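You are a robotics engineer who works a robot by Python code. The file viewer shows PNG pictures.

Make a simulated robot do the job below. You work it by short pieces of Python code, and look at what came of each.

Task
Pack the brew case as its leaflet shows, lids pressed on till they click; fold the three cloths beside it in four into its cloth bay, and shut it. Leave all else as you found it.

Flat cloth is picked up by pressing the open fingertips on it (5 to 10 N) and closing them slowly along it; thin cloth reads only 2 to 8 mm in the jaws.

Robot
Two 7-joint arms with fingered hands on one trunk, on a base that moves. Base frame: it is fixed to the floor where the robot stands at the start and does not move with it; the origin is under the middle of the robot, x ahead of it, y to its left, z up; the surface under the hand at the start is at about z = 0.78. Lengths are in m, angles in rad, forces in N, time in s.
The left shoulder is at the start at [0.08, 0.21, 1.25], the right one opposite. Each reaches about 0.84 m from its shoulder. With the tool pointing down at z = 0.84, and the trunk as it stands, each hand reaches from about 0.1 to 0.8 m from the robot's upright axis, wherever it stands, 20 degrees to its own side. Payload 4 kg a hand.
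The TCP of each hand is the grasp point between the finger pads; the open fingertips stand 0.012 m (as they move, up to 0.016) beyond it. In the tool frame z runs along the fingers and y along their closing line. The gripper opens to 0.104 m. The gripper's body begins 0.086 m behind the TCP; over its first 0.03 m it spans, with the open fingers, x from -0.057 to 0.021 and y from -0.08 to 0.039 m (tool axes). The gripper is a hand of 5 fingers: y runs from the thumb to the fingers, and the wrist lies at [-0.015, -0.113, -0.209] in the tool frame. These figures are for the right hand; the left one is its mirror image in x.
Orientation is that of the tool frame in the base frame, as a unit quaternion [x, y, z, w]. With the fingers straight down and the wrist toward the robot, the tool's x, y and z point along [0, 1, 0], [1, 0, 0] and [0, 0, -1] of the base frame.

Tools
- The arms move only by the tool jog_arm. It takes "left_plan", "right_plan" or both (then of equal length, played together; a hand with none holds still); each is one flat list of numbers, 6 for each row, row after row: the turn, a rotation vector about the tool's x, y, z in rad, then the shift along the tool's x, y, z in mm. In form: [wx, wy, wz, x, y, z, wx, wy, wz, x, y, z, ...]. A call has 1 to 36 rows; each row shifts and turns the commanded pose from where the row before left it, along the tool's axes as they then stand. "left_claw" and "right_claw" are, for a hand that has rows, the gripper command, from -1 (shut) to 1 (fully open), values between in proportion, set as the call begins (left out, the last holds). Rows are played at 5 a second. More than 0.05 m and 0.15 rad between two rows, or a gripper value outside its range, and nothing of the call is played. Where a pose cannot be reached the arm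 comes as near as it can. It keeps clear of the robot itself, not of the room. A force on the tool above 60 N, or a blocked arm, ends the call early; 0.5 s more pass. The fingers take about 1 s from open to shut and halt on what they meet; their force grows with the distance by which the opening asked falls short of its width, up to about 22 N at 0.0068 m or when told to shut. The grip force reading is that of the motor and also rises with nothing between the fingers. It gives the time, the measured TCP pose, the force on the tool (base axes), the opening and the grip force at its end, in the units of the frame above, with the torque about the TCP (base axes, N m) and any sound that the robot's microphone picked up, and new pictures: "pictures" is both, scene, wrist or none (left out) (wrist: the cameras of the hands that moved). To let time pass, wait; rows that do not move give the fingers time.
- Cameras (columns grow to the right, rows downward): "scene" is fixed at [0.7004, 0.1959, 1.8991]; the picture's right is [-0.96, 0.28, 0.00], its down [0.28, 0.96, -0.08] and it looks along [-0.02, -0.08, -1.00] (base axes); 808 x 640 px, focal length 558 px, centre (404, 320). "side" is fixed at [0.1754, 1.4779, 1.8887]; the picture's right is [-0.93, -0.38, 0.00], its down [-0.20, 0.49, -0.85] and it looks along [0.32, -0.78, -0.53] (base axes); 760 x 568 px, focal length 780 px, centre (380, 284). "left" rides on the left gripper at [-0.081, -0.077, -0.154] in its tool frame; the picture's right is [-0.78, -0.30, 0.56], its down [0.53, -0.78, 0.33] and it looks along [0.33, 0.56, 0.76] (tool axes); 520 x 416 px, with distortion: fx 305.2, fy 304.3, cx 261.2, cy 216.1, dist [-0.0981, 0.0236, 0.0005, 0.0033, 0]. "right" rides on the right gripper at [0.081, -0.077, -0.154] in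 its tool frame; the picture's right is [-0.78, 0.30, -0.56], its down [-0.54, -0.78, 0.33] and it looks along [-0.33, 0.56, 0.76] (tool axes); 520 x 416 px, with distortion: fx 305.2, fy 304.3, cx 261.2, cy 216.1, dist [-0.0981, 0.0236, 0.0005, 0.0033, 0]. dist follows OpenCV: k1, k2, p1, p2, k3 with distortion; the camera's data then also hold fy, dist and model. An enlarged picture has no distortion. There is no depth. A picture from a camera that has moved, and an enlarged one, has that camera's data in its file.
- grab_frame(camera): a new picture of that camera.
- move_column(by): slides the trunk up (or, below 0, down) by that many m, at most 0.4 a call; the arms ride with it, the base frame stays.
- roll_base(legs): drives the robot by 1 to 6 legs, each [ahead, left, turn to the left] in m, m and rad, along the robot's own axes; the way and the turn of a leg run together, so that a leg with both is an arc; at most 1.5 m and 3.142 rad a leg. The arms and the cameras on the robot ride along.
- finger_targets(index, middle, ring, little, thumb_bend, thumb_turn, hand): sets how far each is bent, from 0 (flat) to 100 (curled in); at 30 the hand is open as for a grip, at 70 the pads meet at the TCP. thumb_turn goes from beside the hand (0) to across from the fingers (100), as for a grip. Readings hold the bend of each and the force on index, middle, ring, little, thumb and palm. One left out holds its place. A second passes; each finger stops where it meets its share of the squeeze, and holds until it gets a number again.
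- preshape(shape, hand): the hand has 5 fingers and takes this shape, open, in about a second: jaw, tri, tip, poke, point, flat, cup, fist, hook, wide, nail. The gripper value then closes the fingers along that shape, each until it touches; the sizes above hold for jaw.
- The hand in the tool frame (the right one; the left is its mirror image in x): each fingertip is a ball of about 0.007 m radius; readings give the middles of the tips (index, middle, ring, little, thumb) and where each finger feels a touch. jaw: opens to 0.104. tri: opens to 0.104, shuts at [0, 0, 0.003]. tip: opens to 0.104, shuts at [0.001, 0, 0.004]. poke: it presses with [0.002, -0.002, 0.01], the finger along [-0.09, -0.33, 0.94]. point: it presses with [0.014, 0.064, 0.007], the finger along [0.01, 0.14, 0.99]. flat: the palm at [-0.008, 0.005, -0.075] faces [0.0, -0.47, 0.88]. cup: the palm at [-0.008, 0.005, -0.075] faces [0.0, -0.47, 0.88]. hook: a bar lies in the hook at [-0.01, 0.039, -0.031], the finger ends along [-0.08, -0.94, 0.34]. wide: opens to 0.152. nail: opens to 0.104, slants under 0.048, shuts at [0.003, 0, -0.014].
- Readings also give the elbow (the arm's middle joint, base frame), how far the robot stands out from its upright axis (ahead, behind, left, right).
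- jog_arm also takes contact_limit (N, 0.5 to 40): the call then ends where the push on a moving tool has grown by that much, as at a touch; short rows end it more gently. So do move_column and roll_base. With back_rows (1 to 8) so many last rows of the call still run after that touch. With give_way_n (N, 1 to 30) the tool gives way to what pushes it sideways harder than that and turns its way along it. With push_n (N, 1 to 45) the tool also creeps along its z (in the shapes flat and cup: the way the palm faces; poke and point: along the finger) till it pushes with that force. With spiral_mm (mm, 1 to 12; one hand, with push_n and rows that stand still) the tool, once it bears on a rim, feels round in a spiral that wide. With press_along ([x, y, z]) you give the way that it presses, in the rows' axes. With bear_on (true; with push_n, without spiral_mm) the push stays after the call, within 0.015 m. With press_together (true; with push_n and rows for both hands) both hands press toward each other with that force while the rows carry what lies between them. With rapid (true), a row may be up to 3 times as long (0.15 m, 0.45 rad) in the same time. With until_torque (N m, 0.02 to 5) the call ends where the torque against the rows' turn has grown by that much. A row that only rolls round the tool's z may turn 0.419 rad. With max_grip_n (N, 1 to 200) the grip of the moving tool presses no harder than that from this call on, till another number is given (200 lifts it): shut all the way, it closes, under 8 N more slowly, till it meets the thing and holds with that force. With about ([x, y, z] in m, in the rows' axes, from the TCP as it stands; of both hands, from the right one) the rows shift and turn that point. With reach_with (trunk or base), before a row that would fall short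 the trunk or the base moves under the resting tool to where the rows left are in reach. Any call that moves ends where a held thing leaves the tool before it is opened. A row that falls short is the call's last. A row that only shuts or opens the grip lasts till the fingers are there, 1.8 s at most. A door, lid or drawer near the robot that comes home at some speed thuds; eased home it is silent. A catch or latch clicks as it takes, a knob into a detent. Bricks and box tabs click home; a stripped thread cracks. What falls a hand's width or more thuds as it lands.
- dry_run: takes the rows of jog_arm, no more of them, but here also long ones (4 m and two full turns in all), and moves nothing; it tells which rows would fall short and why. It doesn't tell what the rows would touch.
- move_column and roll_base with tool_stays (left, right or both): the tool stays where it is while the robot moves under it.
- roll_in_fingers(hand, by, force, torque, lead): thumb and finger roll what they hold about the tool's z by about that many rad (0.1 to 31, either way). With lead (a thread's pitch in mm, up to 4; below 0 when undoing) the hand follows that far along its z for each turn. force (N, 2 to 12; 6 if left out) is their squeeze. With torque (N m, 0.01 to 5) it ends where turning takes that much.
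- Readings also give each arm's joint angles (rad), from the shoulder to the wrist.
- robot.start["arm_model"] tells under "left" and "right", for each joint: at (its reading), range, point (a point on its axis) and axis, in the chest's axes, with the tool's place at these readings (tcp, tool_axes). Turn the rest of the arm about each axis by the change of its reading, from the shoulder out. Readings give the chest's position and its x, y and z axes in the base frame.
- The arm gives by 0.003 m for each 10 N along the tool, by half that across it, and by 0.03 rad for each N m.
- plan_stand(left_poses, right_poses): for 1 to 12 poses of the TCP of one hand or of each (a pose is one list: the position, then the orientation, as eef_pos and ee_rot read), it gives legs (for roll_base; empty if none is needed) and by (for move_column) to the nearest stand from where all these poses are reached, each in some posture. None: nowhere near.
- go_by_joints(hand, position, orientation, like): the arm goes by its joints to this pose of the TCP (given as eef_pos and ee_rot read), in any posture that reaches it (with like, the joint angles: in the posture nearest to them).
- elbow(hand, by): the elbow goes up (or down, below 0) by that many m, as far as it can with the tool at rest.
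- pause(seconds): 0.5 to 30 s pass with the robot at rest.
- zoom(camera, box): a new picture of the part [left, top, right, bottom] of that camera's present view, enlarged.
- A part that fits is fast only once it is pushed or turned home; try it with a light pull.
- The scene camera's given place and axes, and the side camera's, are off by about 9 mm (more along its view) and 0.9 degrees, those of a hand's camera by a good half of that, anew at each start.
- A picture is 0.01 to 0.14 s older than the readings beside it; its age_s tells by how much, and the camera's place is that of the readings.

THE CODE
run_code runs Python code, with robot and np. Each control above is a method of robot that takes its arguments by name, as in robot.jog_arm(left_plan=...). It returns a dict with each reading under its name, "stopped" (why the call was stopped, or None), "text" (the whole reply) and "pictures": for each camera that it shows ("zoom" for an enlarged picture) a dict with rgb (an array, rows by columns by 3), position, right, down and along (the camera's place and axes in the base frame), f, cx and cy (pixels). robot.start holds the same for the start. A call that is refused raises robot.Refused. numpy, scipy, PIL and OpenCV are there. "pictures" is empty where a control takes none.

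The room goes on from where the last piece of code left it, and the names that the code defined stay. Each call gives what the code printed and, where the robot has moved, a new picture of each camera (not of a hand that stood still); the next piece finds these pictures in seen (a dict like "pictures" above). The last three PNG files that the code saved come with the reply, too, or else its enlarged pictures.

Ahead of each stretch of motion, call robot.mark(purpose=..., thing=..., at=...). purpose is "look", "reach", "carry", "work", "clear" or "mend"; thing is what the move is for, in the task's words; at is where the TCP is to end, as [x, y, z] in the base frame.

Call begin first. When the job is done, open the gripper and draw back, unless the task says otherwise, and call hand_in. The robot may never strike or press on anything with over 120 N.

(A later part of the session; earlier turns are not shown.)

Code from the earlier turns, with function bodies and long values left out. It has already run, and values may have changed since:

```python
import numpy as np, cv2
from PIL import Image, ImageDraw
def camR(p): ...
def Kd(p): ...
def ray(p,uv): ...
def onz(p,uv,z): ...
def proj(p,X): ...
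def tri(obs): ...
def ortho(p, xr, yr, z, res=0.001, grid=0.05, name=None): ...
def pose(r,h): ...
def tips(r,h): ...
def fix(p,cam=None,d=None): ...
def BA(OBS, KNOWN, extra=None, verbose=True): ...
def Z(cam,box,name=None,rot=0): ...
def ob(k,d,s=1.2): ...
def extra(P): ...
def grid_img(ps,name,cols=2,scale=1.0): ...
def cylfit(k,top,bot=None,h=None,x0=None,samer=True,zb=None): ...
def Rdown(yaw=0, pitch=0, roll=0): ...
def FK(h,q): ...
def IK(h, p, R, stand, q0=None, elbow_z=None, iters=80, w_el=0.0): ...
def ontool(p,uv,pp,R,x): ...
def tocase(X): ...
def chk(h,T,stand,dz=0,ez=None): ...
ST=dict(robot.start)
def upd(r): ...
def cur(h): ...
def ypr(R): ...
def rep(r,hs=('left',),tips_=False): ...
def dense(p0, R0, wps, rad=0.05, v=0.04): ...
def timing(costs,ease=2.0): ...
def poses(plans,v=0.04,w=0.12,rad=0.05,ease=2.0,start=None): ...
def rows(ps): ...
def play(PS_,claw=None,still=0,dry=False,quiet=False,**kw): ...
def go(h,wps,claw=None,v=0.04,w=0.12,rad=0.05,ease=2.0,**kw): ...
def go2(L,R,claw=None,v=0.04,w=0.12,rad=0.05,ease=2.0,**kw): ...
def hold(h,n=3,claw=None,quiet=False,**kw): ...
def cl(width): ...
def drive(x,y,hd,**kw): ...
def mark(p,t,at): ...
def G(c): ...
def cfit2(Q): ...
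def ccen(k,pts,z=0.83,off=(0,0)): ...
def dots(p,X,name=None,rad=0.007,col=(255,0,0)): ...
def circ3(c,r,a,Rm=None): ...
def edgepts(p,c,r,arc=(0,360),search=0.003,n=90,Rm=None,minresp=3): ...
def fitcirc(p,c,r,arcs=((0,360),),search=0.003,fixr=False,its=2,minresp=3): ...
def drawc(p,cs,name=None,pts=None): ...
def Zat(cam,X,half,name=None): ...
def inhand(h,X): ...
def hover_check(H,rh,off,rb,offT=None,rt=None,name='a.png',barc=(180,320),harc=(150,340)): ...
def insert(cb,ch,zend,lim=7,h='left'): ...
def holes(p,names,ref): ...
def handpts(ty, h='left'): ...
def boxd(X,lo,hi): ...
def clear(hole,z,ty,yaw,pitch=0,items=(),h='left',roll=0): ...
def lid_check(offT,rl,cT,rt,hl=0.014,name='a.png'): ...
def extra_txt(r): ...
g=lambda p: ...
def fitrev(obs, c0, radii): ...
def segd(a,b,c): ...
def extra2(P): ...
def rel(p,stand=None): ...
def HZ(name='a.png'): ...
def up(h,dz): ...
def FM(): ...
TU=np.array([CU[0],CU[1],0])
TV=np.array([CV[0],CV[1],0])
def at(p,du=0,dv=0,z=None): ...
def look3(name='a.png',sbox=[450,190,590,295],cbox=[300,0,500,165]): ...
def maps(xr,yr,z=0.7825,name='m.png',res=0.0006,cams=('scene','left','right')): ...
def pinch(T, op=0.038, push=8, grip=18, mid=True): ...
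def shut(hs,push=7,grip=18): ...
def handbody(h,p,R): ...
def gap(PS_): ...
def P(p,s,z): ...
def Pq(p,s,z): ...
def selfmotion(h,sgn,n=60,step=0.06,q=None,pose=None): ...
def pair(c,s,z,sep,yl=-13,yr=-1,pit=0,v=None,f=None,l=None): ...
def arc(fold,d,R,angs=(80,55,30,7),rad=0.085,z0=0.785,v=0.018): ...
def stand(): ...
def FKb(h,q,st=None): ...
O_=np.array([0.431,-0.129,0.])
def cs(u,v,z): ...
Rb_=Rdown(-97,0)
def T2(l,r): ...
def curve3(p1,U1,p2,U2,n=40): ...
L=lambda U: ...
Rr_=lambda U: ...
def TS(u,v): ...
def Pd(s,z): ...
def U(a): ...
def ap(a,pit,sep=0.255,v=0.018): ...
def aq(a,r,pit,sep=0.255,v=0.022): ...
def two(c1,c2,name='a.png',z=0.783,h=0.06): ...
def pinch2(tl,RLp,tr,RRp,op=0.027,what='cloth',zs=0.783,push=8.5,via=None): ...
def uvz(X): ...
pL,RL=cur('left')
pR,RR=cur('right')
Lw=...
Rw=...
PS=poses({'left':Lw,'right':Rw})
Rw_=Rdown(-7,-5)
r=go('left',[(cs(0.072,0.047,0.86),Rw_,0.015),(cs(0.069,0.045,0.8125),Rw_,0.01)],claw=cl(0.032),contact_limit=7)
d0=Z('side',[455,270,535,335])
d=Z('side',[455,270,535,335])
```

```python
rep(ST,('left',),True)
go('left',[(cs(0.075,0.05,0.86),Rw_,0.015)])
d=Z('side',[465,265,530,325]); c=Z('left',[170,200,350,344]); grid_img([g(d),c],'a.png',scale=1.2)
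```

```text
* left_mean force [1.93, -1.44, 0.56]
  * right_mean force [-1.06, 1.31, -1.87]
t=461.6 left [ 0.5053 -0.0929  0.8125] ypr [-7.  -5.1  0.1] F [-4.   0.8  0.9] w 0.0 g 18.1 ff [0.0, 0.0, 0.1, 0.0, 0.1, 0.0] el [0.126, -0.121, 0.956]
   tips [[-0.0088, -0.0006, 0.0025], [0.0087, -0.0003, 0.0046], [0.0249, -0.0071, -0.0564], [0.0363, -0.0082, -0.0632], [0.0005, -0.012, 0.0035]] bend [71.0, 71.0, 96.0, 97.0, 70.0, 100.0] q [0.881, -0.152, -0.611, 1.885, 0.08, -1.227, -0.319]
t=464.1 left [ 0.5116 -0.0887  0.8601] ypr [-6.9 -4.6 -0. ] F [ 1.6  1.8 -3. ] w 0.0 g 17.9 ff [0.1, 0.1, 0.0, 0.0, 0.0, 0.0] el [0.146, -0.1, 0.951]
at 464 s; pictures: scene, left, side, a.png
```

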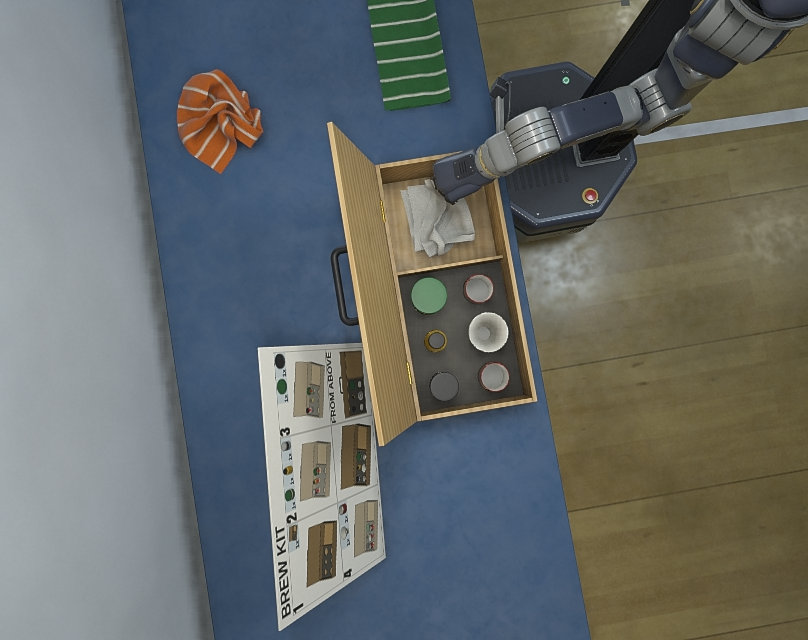

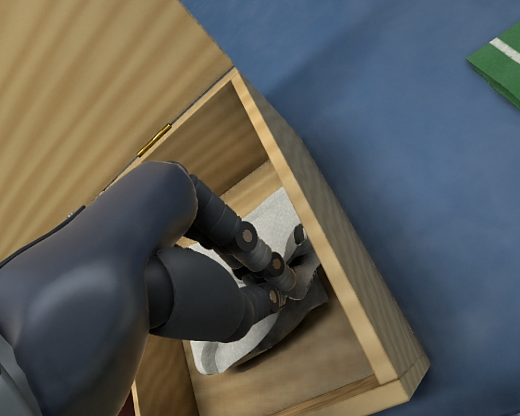

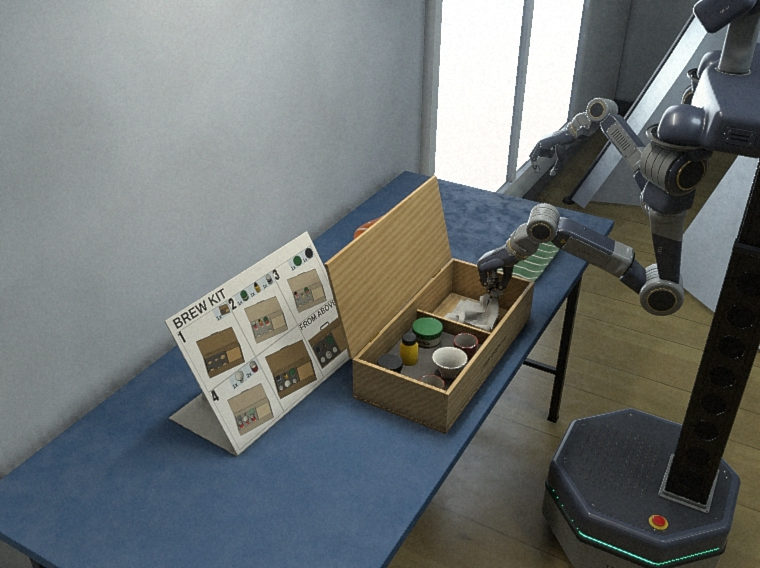

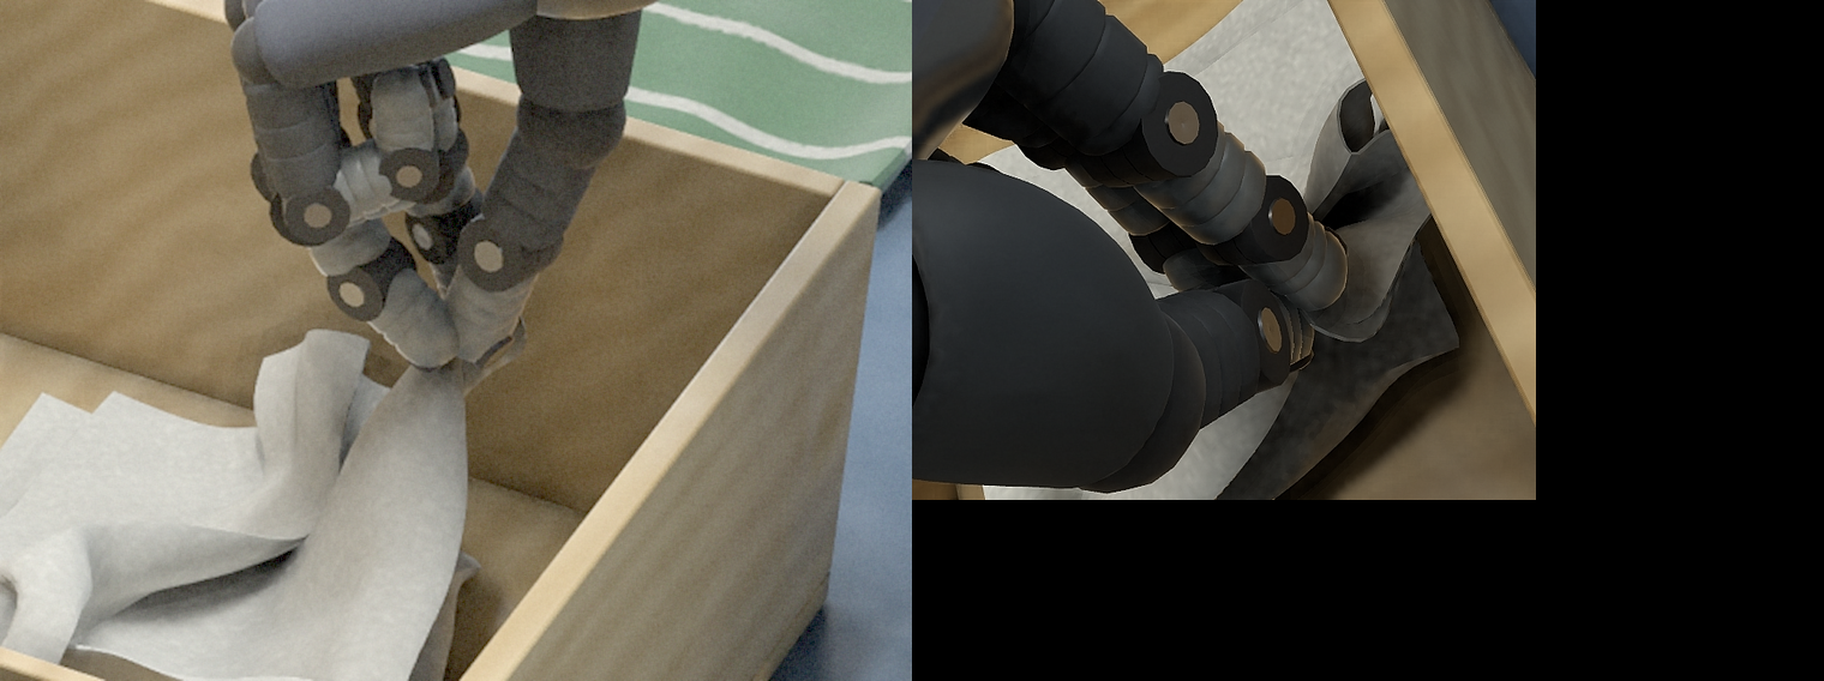

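```python
W=[(cs(0.09,0.07,0.98),Rdown(-7,0),0.022),(cs(0.085,0.03,1.10),Rdown(-10,15,-5),0.028),([0.55,-0.27,1.135],Rdown(-14,22,-10),0.03),([0.72,-0.31,1.125],Rdown(-18,20,-12),0.03)]
r=go('left',W,dry=True)
if 'every row' in r['text']:
    mark('mend','white cloth: take it out to refold',W[-1][0]); go('left',W)
    a,b=look3('a.png',sbox=[400,90,560,270],cbox=[230,0,400,150])
```

```text
dry 23 rows: every row is in reach
t=470.0 left [ 0.7194 -0.3096  1.125 ] ypr [-18.   19.8 -12. ] F [ 4.  -0.7 -3.7] w 0.0 g 17.5 ff [0.0, 0.1, 0.0, 0.1, 0.0, 0.1] el [0.415, -0.046, 1.069]
at 470 s; pictures: scene, left, side, a.png
```

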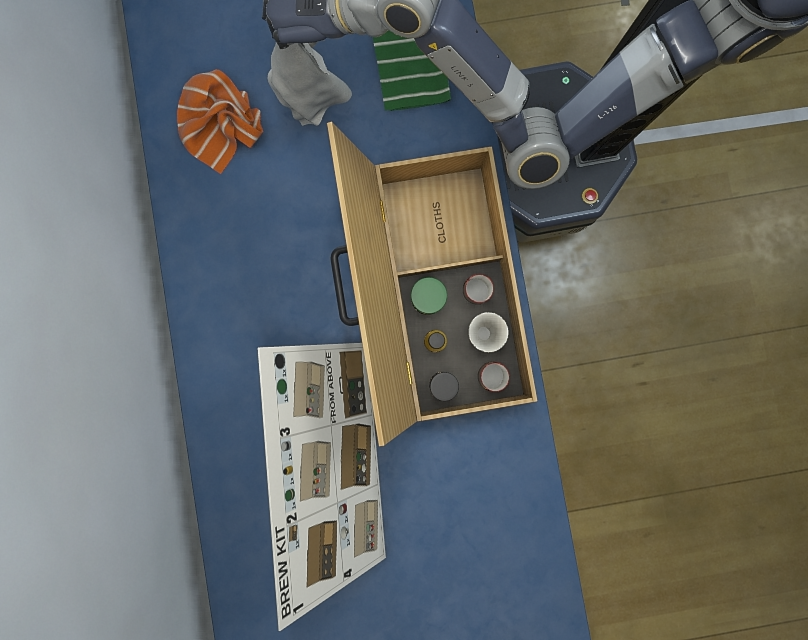

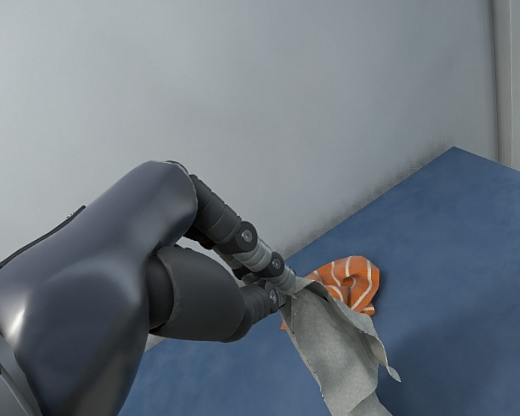

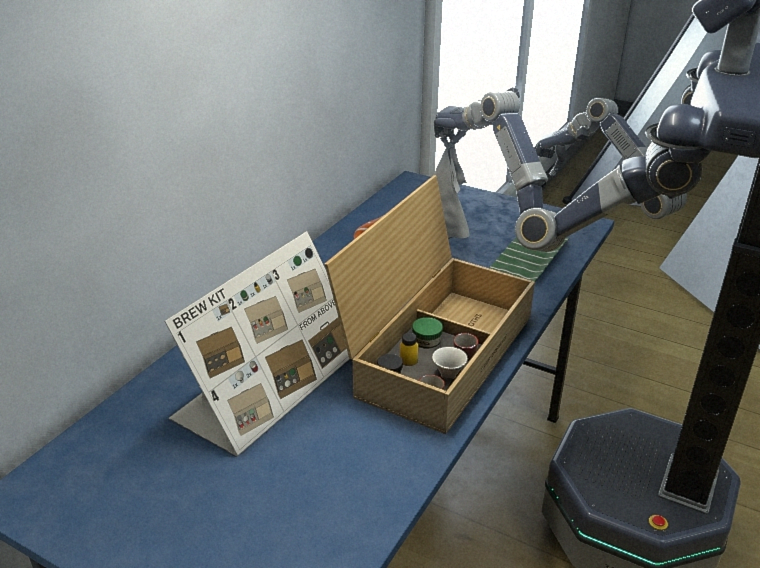

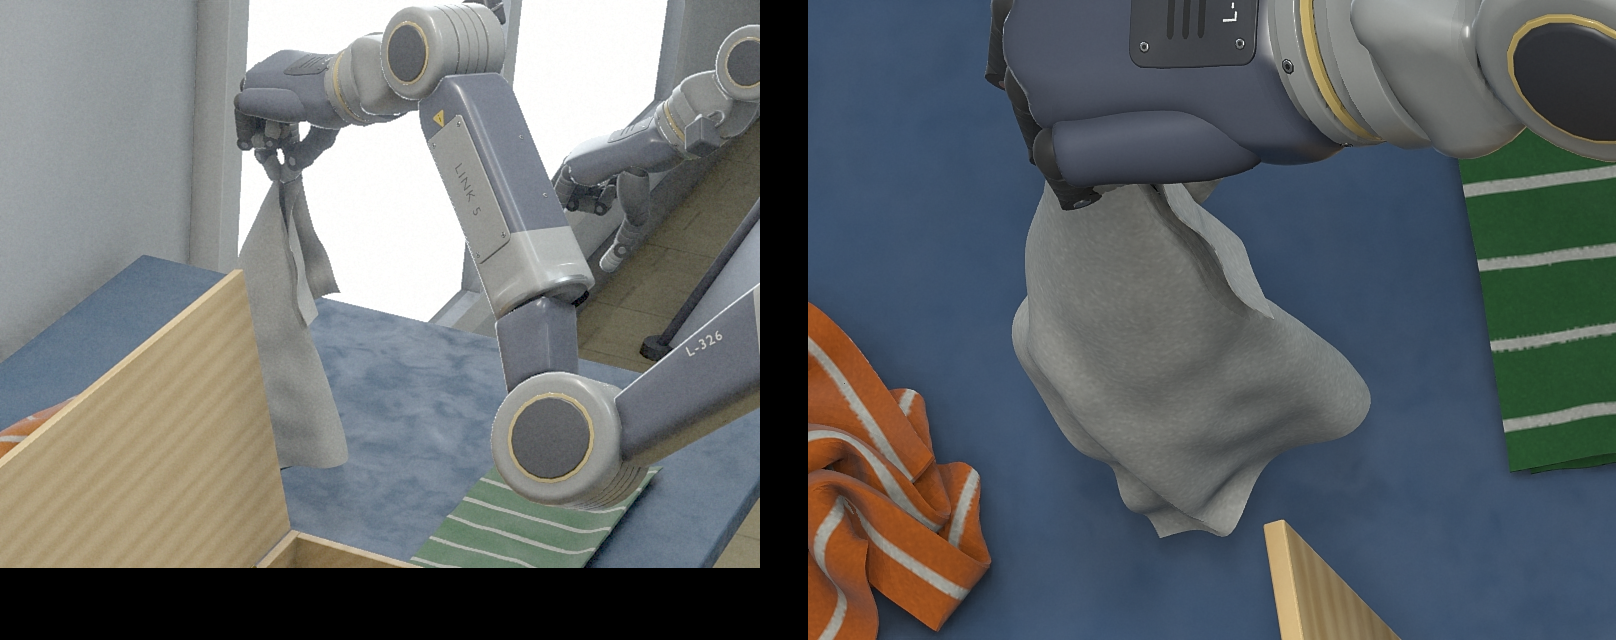

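```python
c=Z('left',[250,250,440,416]); a=Z('side',[410,115,500,245]); b=Z('scene',[255,20,365,135]); grid_img([g(a),b],'a.png'); Image.fromarray(c['rgb']).resize((1040,834)).save('b.png')
```

```text
at 473 s; pictures: a.png, b.png
```

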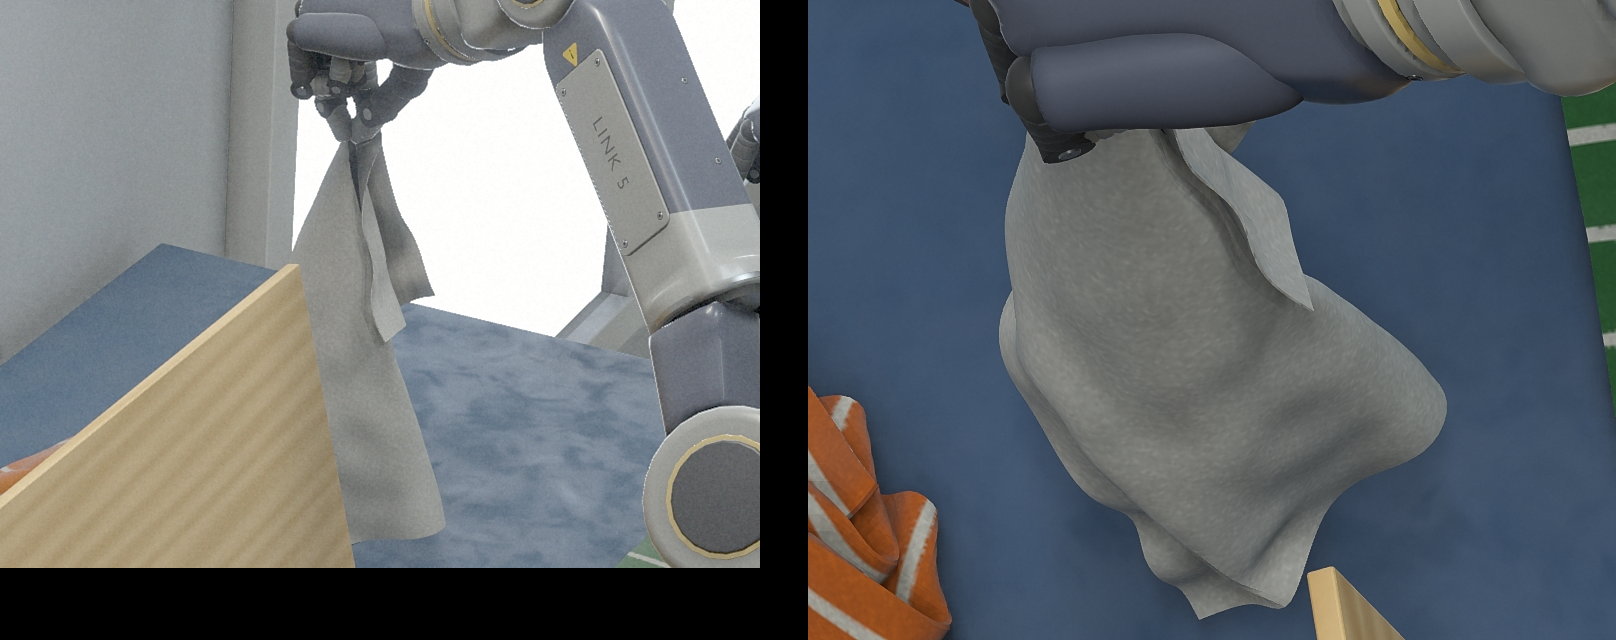

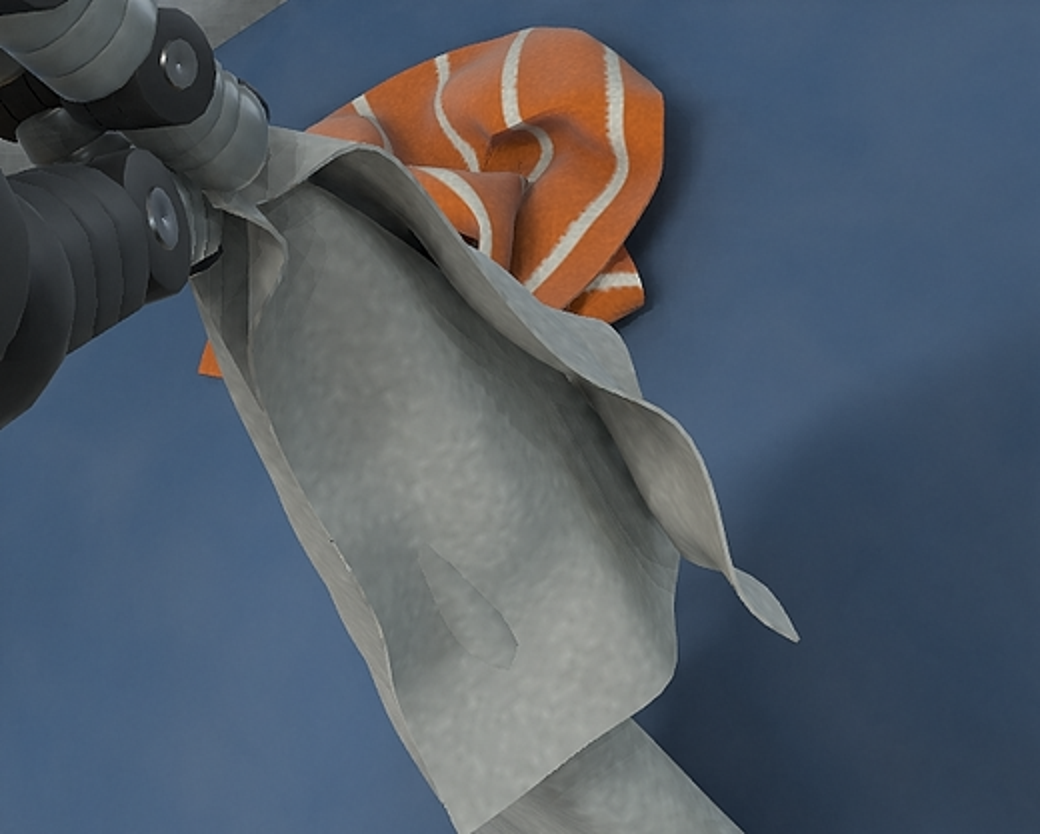

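```python
p,R=cur('left')
W=[([0.725,-0.335,1.085],Rdown(-20,18,-14),0.022),([0.715,-0.375,1.05],Rdown(-22,16,-16),0.024),([0.68,-0.50,0.92],Rdown(-30,14,-24),0.026),([0.665,-0.555,0.865],Rdown(-35,14,-28),0.022)]
PS=poses({'left':W}); P2=dict(PS); P2['right']=[cur('right')]*len(PS['left']); gap(P2); r=play(PS,dry=True)
```

```text
hand gap 0.126, tcp distance 0.189..0.452
dry 18 rows: every row is in reach
at 475 s; pictures: scene, side
```

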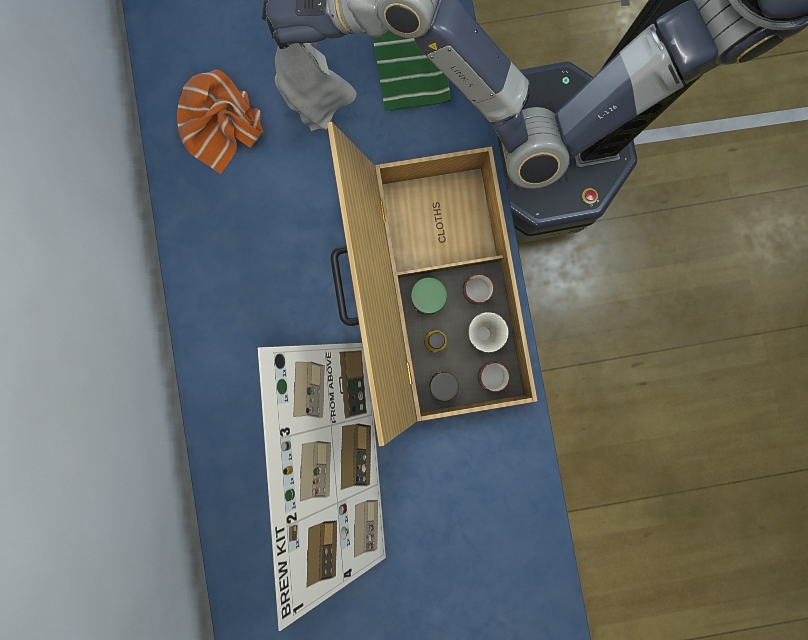

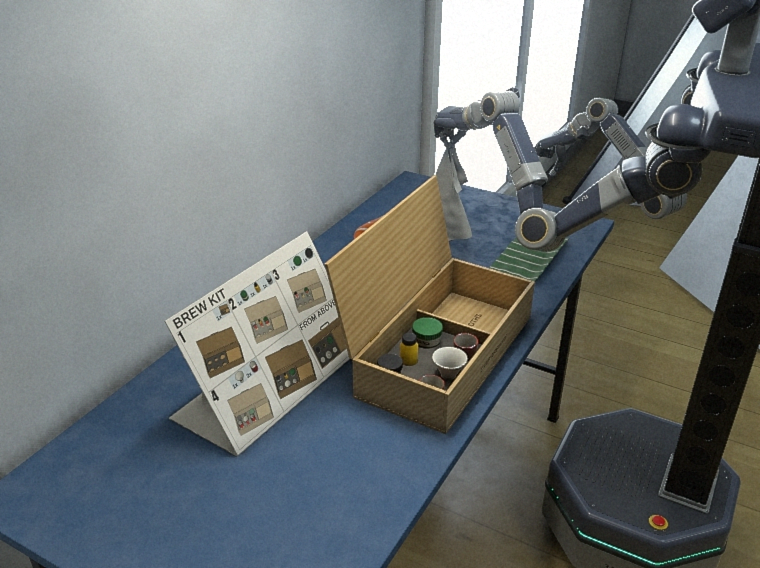

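```python
mark('mend','white cloth: lay it out',W[-1][0]); play(PS)
maps((0.54,0.86),(-0.62,-0.22),res=0.0007,z=0.785)
a,b=look3('a.png',sbox=[430,180,540,265],cbox=[255,0,395,135])
```

```text
t=479.1 left [ 0.6668 -0.5549  0.8641] ypr [-34.8  14.1 -27.9] F [ 1.5 -0.4 -2.3] w 0.0 g 17.7 ff [0.0, 0.1, 0.0, 0.1, 0.1, 0.0] el [0.388, -0.168, 1.05]
   off target left [ 1.8  0.1 -0.9]
at 479 s; pictures: scene, left, side, m.png, a.png
```

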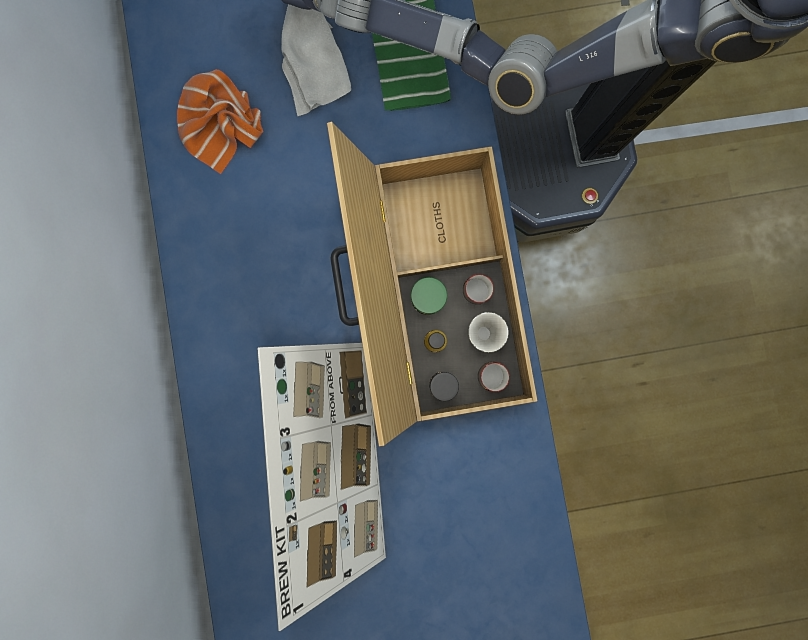

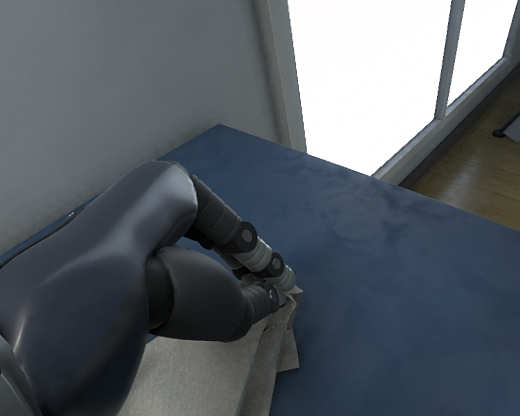

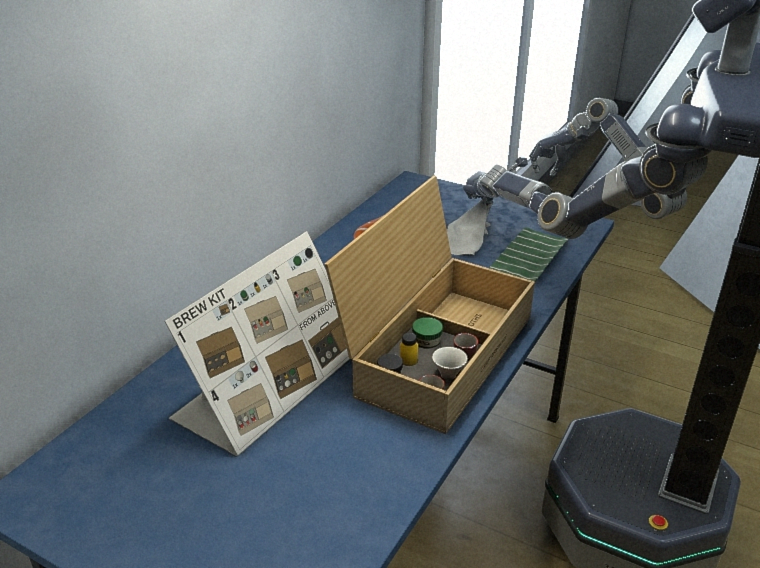

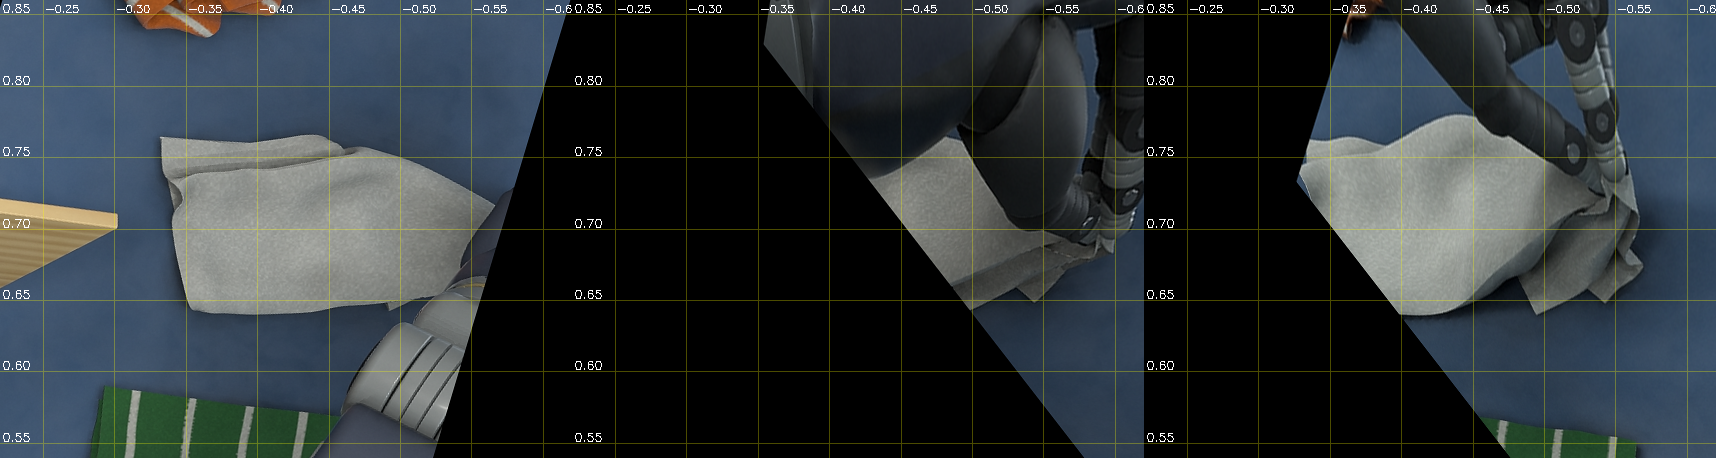

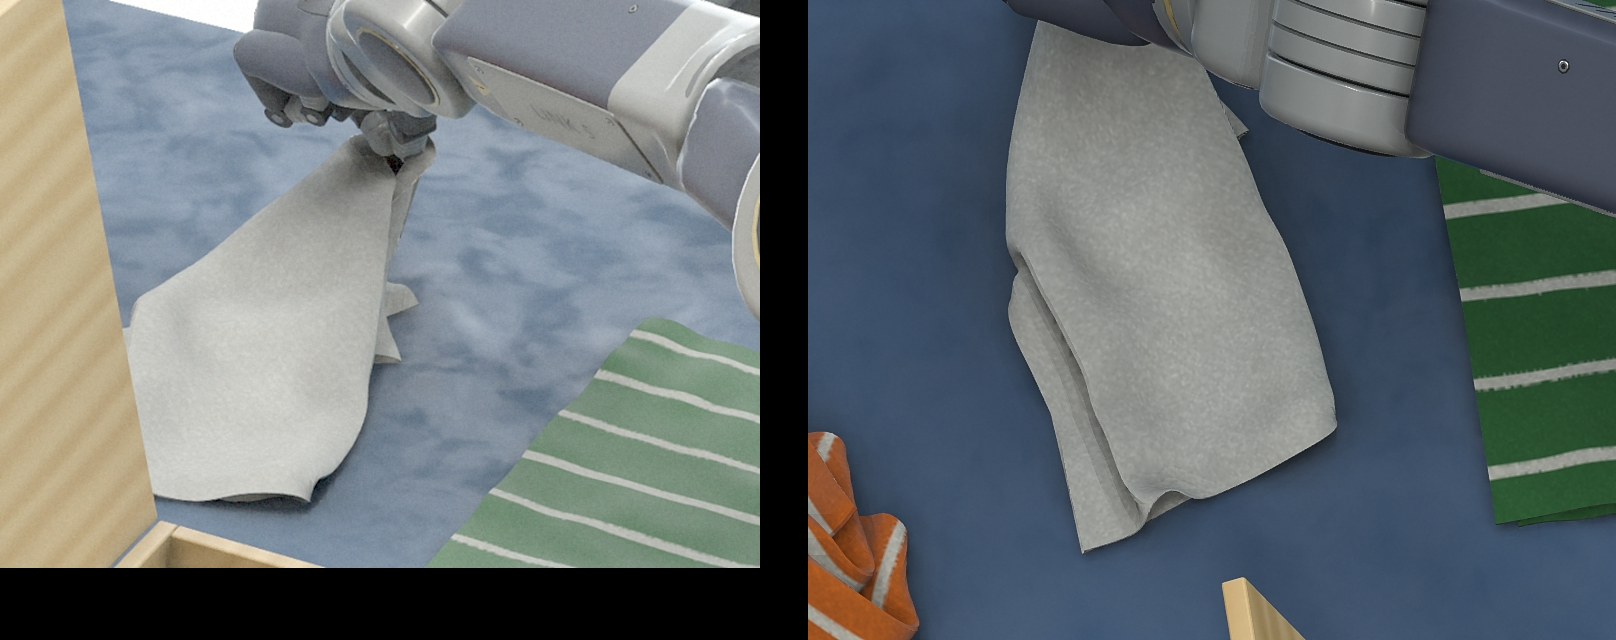

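```python
c=Zat('right',[0.68,-0.52,0.80],0.075); d=Z('left',[215,275,345,416]); grid_img([c,d],'a.png',scale=1.55)
```

```text
at 479 s; pictures: a.png
```

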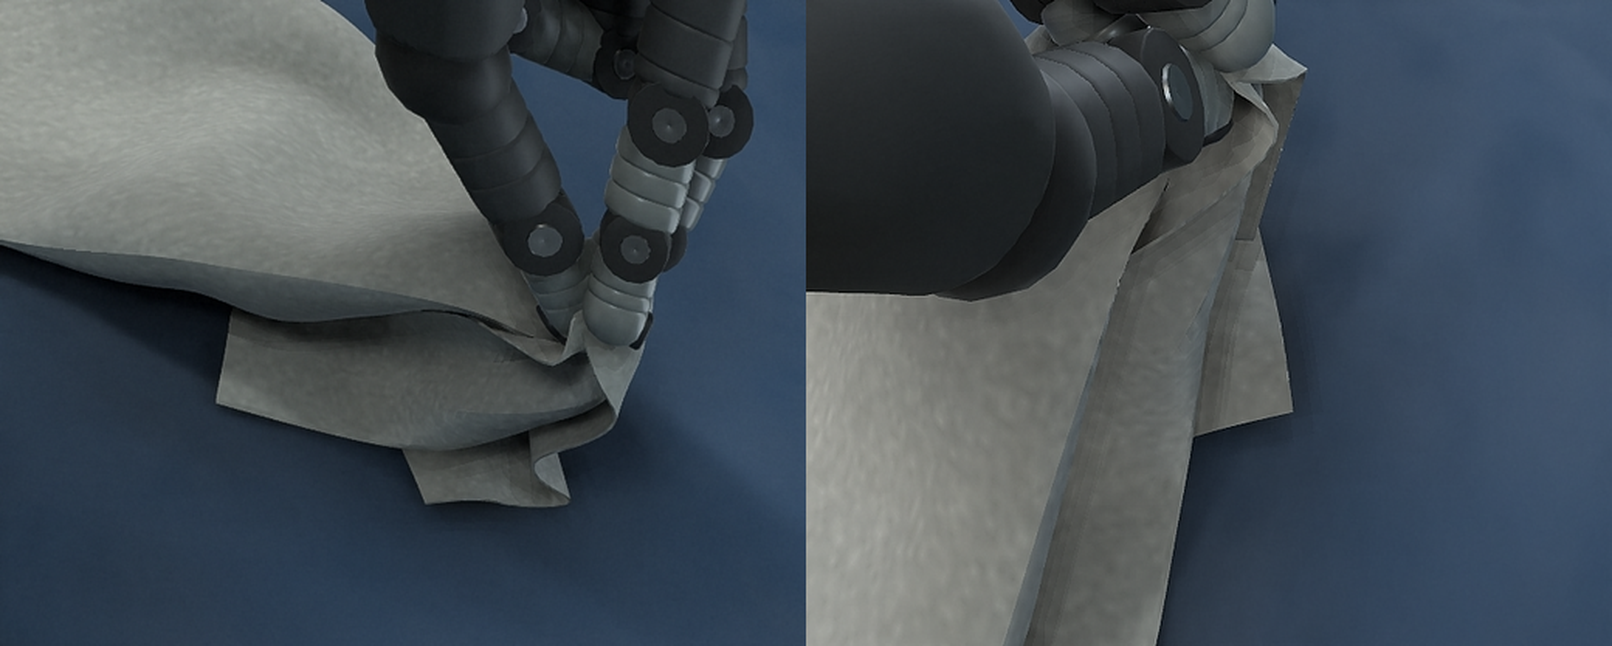

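```python
for tgt,Rr_ in [([0.745,-0.555,0.825],Rdown(-35,30,-28)),([0.73,-0.55,0.83],Rdown(-35,28,-28)),([0.715,-0.55,0.835],Rdown(-35,24,-28))]:
    W=[(tgt,Rr_,0.018)]; r=go('left',W,dry=True)
    if 'every row' in r['text']: break
if 'every row' in r['text']:
    mark('mend','white cloth: lay it out',tgt); go('left',W,quiet=True)
    p,R=cur('left'); go('left',[(p+[0,0.003,0.014],R,0.005)],claw=cl(0.035),max_grip_n=200,ease=0.3)
    c=Zat('right',[0.69,-0.52,0.79],0.085); Image.fromarray(c['rgb']).resize((1040,834)).save('a.png')
```

```text
dry 7 rows: left hand would fall short: row 4, 5, 6, 7 (row 4: joint 4 at its end (1 is at the shoulder); short by 0.008 m and 0.017 rad; the last pose is in reach with the trunk moved by -0.1 m; with reach_with the robot looks for a place from which the rows are in reach)
dry 6 rows: left hand would fall short: row 4, 5, 6 (row 4: joint 4 at its end (1 is at the shoulder); short by 0.007 m and 0.017 rad; the last pose is in reach with the trunk moved by -0.05 m; with reach_with the robot looks for a place from which the rows are in reach)
dry 6 rows: left hand would fall short: row 5 (row 5: joint 4 at its end (1 is at the shoulder); short by 0.006 m and 0.017 rad; the last pose is in reach with the trunk moved by -0.15 m; with reach_with the robot looks for a place from which the rows are in reach)
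at 479 s; pictures: scene, side
```

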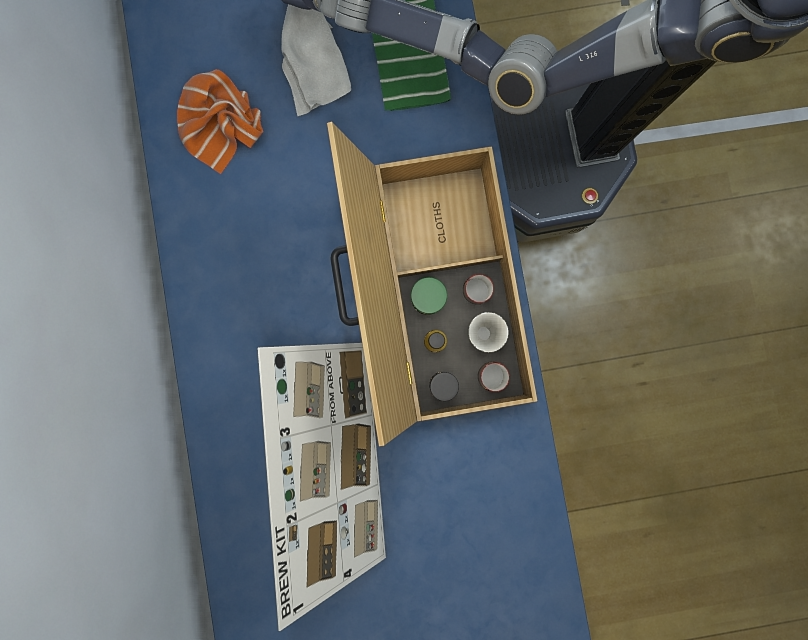

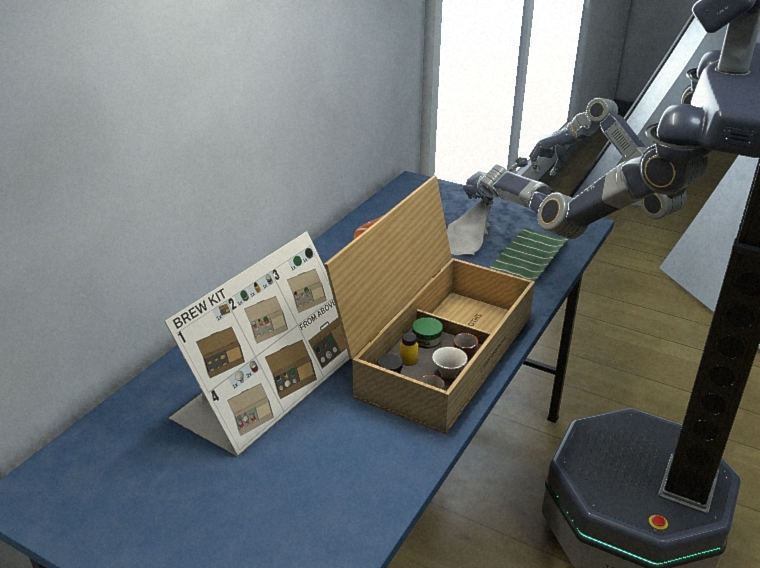

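```python
x0,y0,h0=ST['robot x, y, heading']
mark('mend','white cloth: lay it out',[0.745,-0.555,0.825])
drive(x0+0.09*np.cos(h0),y0+0.09*np.sin(h0),h0); rep(ST,('left','right'))
p,R=cur('left'); W=[([p[0]-0.012,p[1]+0.008,0.825],R,0.015)]; r=go('left',W,dry=True)
if 'every row' in r['text']:
    go('left',W,quiet=True)
    p,R=cur('left'); go('left',[(p+[0,0.003,0.014],R,0.005)],claw=cl(0.035),max_grip_n=200,ease=0.3)
c=Zat('right',[0.70,-0.52,0.79],0.085); Image.fromarray(c['rgb']).resize((1040,834)).save('a.png')
```

```text
base [0.1671, -0.2966, -0.11] None
  * left_mean force [1.93, -1.44, 0.56]
  * right_mean force [-1.06, 1.31, -1.87]
t=480.9 left [ 0.7562 -0.5651  0.8646] ypr [-34.8  14.1 -27.9] F [ 2.6 -0.2 -1.3] w 0.0 g 17.8 ff [0.0, 0.0, 0.0, 0.0, 0.0, 0.0] el [0.477, -0.178, 1.05]
t=480.9 right [ 0.6193 -0.6808  0.93  ] ypr [-0.2  5.3  0.1] F [-0.3 -0.5 -1. ] w 0.0304 g 0.1 ff [0.0, 0.0, 0.0, 0.1, 0.1, 0.0] el [0.276, -0.561, 0.958]
dry 5 rows: every row is in reach
t=483.6 left [ 0.7442 -0.5541  0.8396] ypr [-34.8  14.1 -27.9] F [ 1.9 -1.8 -0.8] w 0.0345 g 0.0 ff [0.0, 0.0, 0.0, 0.0, 0.0, 0.0] el [0.465, -0.169, 1.035]
at 484 s; pictures: scene, right, left, side, a.png
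```

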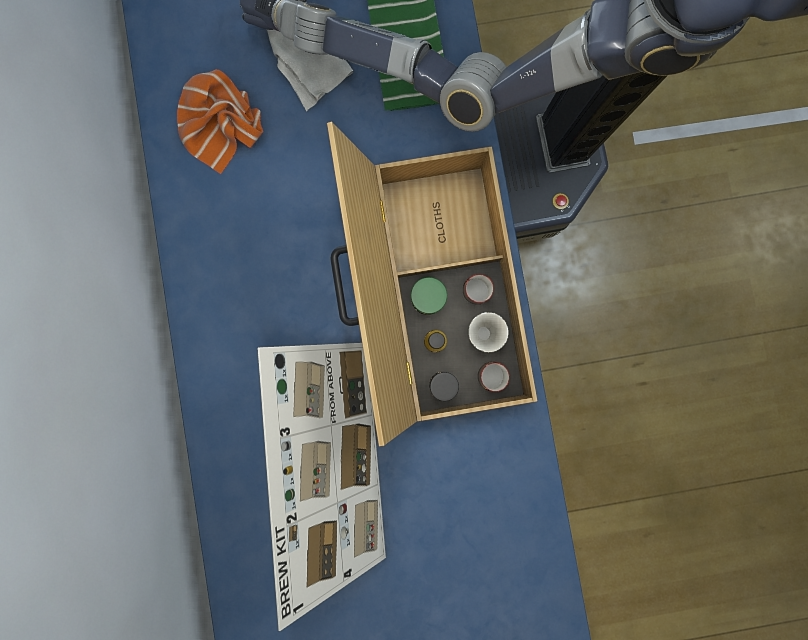

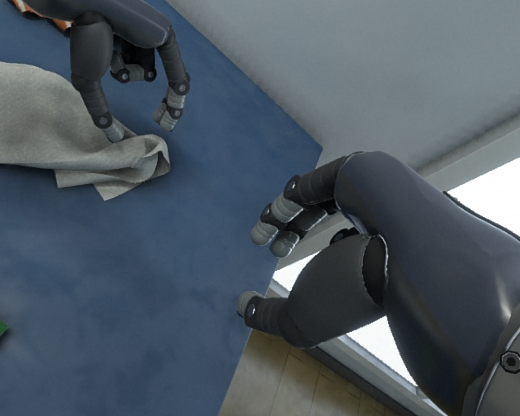

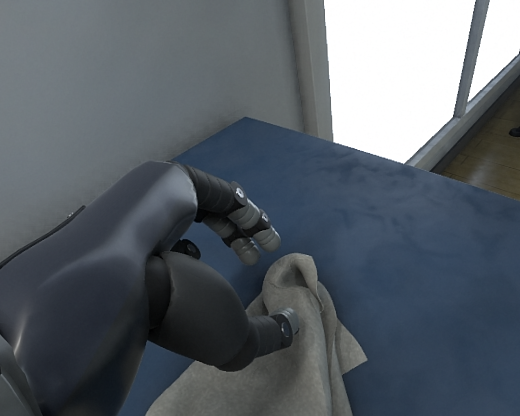

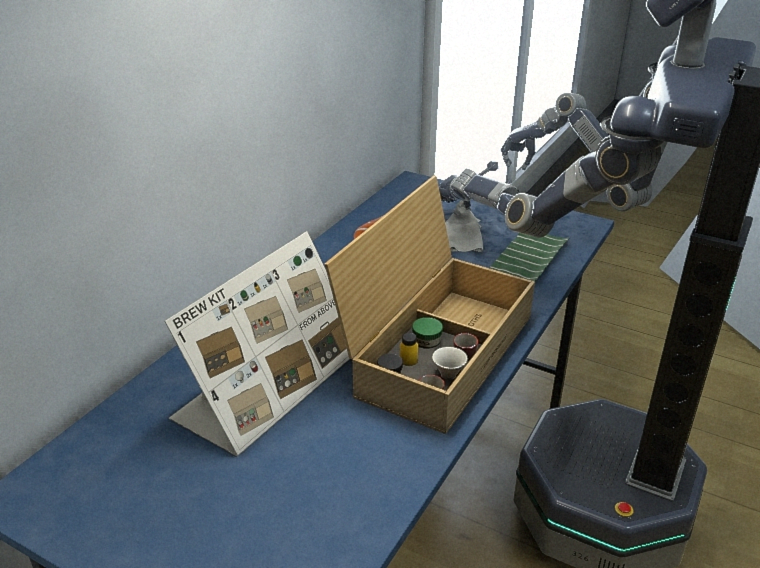

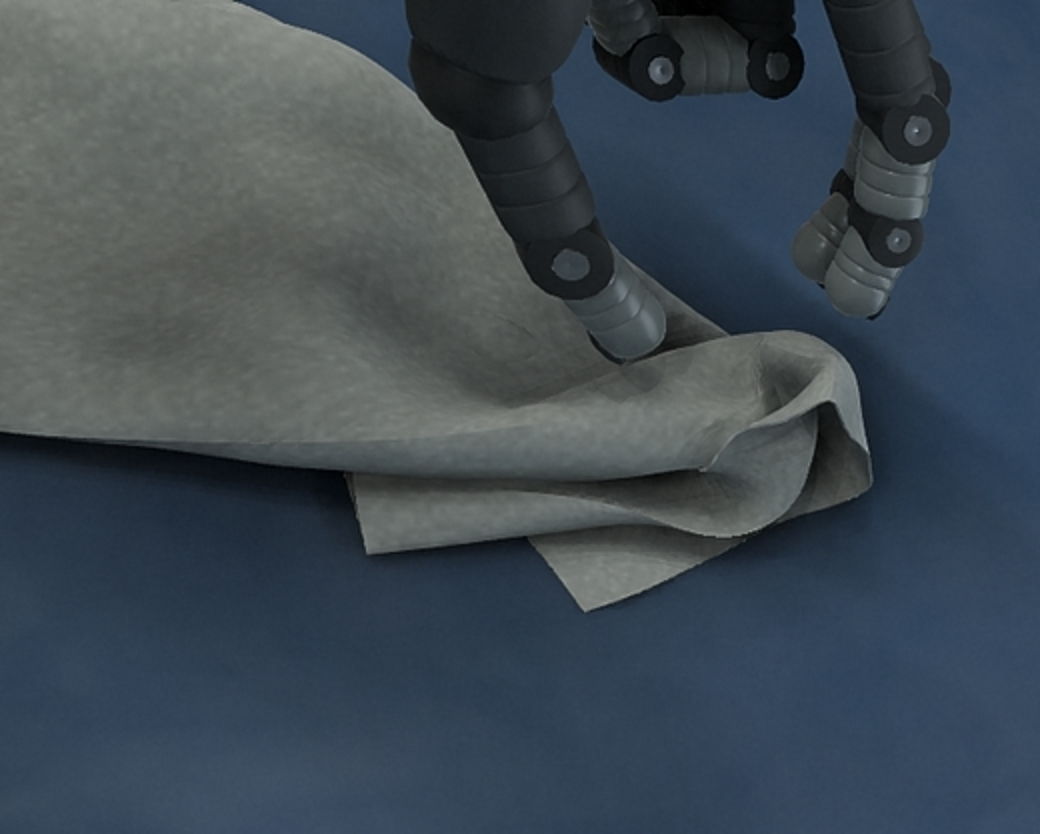

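```python
p,R=cur('left'); Rl=Rdown(-97.3,0); tg=np.array([0.505,-0.4235])
W=[(p+[-0.01,0.01,0.05],Rdown(-42,12,-22),0.03),([0.55,-0.44,0.885],Rdown(-85,3,-5),0.04),([*tg,0.835],Rl,0.03,0.02),([*tg,0.801],Rl,0.015)]
def baypath(z0=0.0,u=0.11): 
    return [(cs(u,-0.11,0.985),Rb_,0.03),(cs(u,-0.01,0.962),Rb_,0.022),(cs(u,0.06,0.925),Rb_,0.018),(cs(u,0.118,0.88),Rb_,0.015),(cs(u,0.148,0.84+z0),Rb_,0.012)]
r=go('left',W+[([*tg,0.96],Rl)]+baypath(),dry=True)
if 'every row' in r['text']:
    mark('reach','green cloth: middle of the strip',[*tg,0.796])
    go('left',W,w=0.14,claw=cl(0.034))
    r=hold('left',6,push_n=8.5,quiet=True)
    r=hold('left',3,claw=cl(0.016),push_n=8.5,quiet=True)
    r=hold('left',3,claw=-1,push_n=6,max_grip_n=18)
    maps((0.38,0.66),(-0.61,-0.24),res=0.0007,z=0.786,cams=('scene','left'))
```

```text
dry 42 rows: every row is in reach
t=486.9 left [ 0.5045 -0.4233  0.8004] ypr [-97.5   0.1   0.1] F [1.9 0.7 0.1] w 0.0345 g 0.1 ff [0.0, 0.1, 0.0, 0.0, 0.0, 0.1] el [0.367, -0.063, 0.968]
  * left_mean force [2.34, -0.69, 5.69]
  * right_mean force [-1.33, 0.07, -1.68]
t=490.8 left [ 0.5047 -0.424   0.7923] ypr [-97.5   0.4   0.1] F [2.3 0.1 4.6] w 0.0077 g 18.4 ff [0.0, 0.1, 0.1, 0.0, 0.0, 0.0] el [0.364, -0.064, 0.967]
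at 491 s; pictures: scene, left, side, m.png
```

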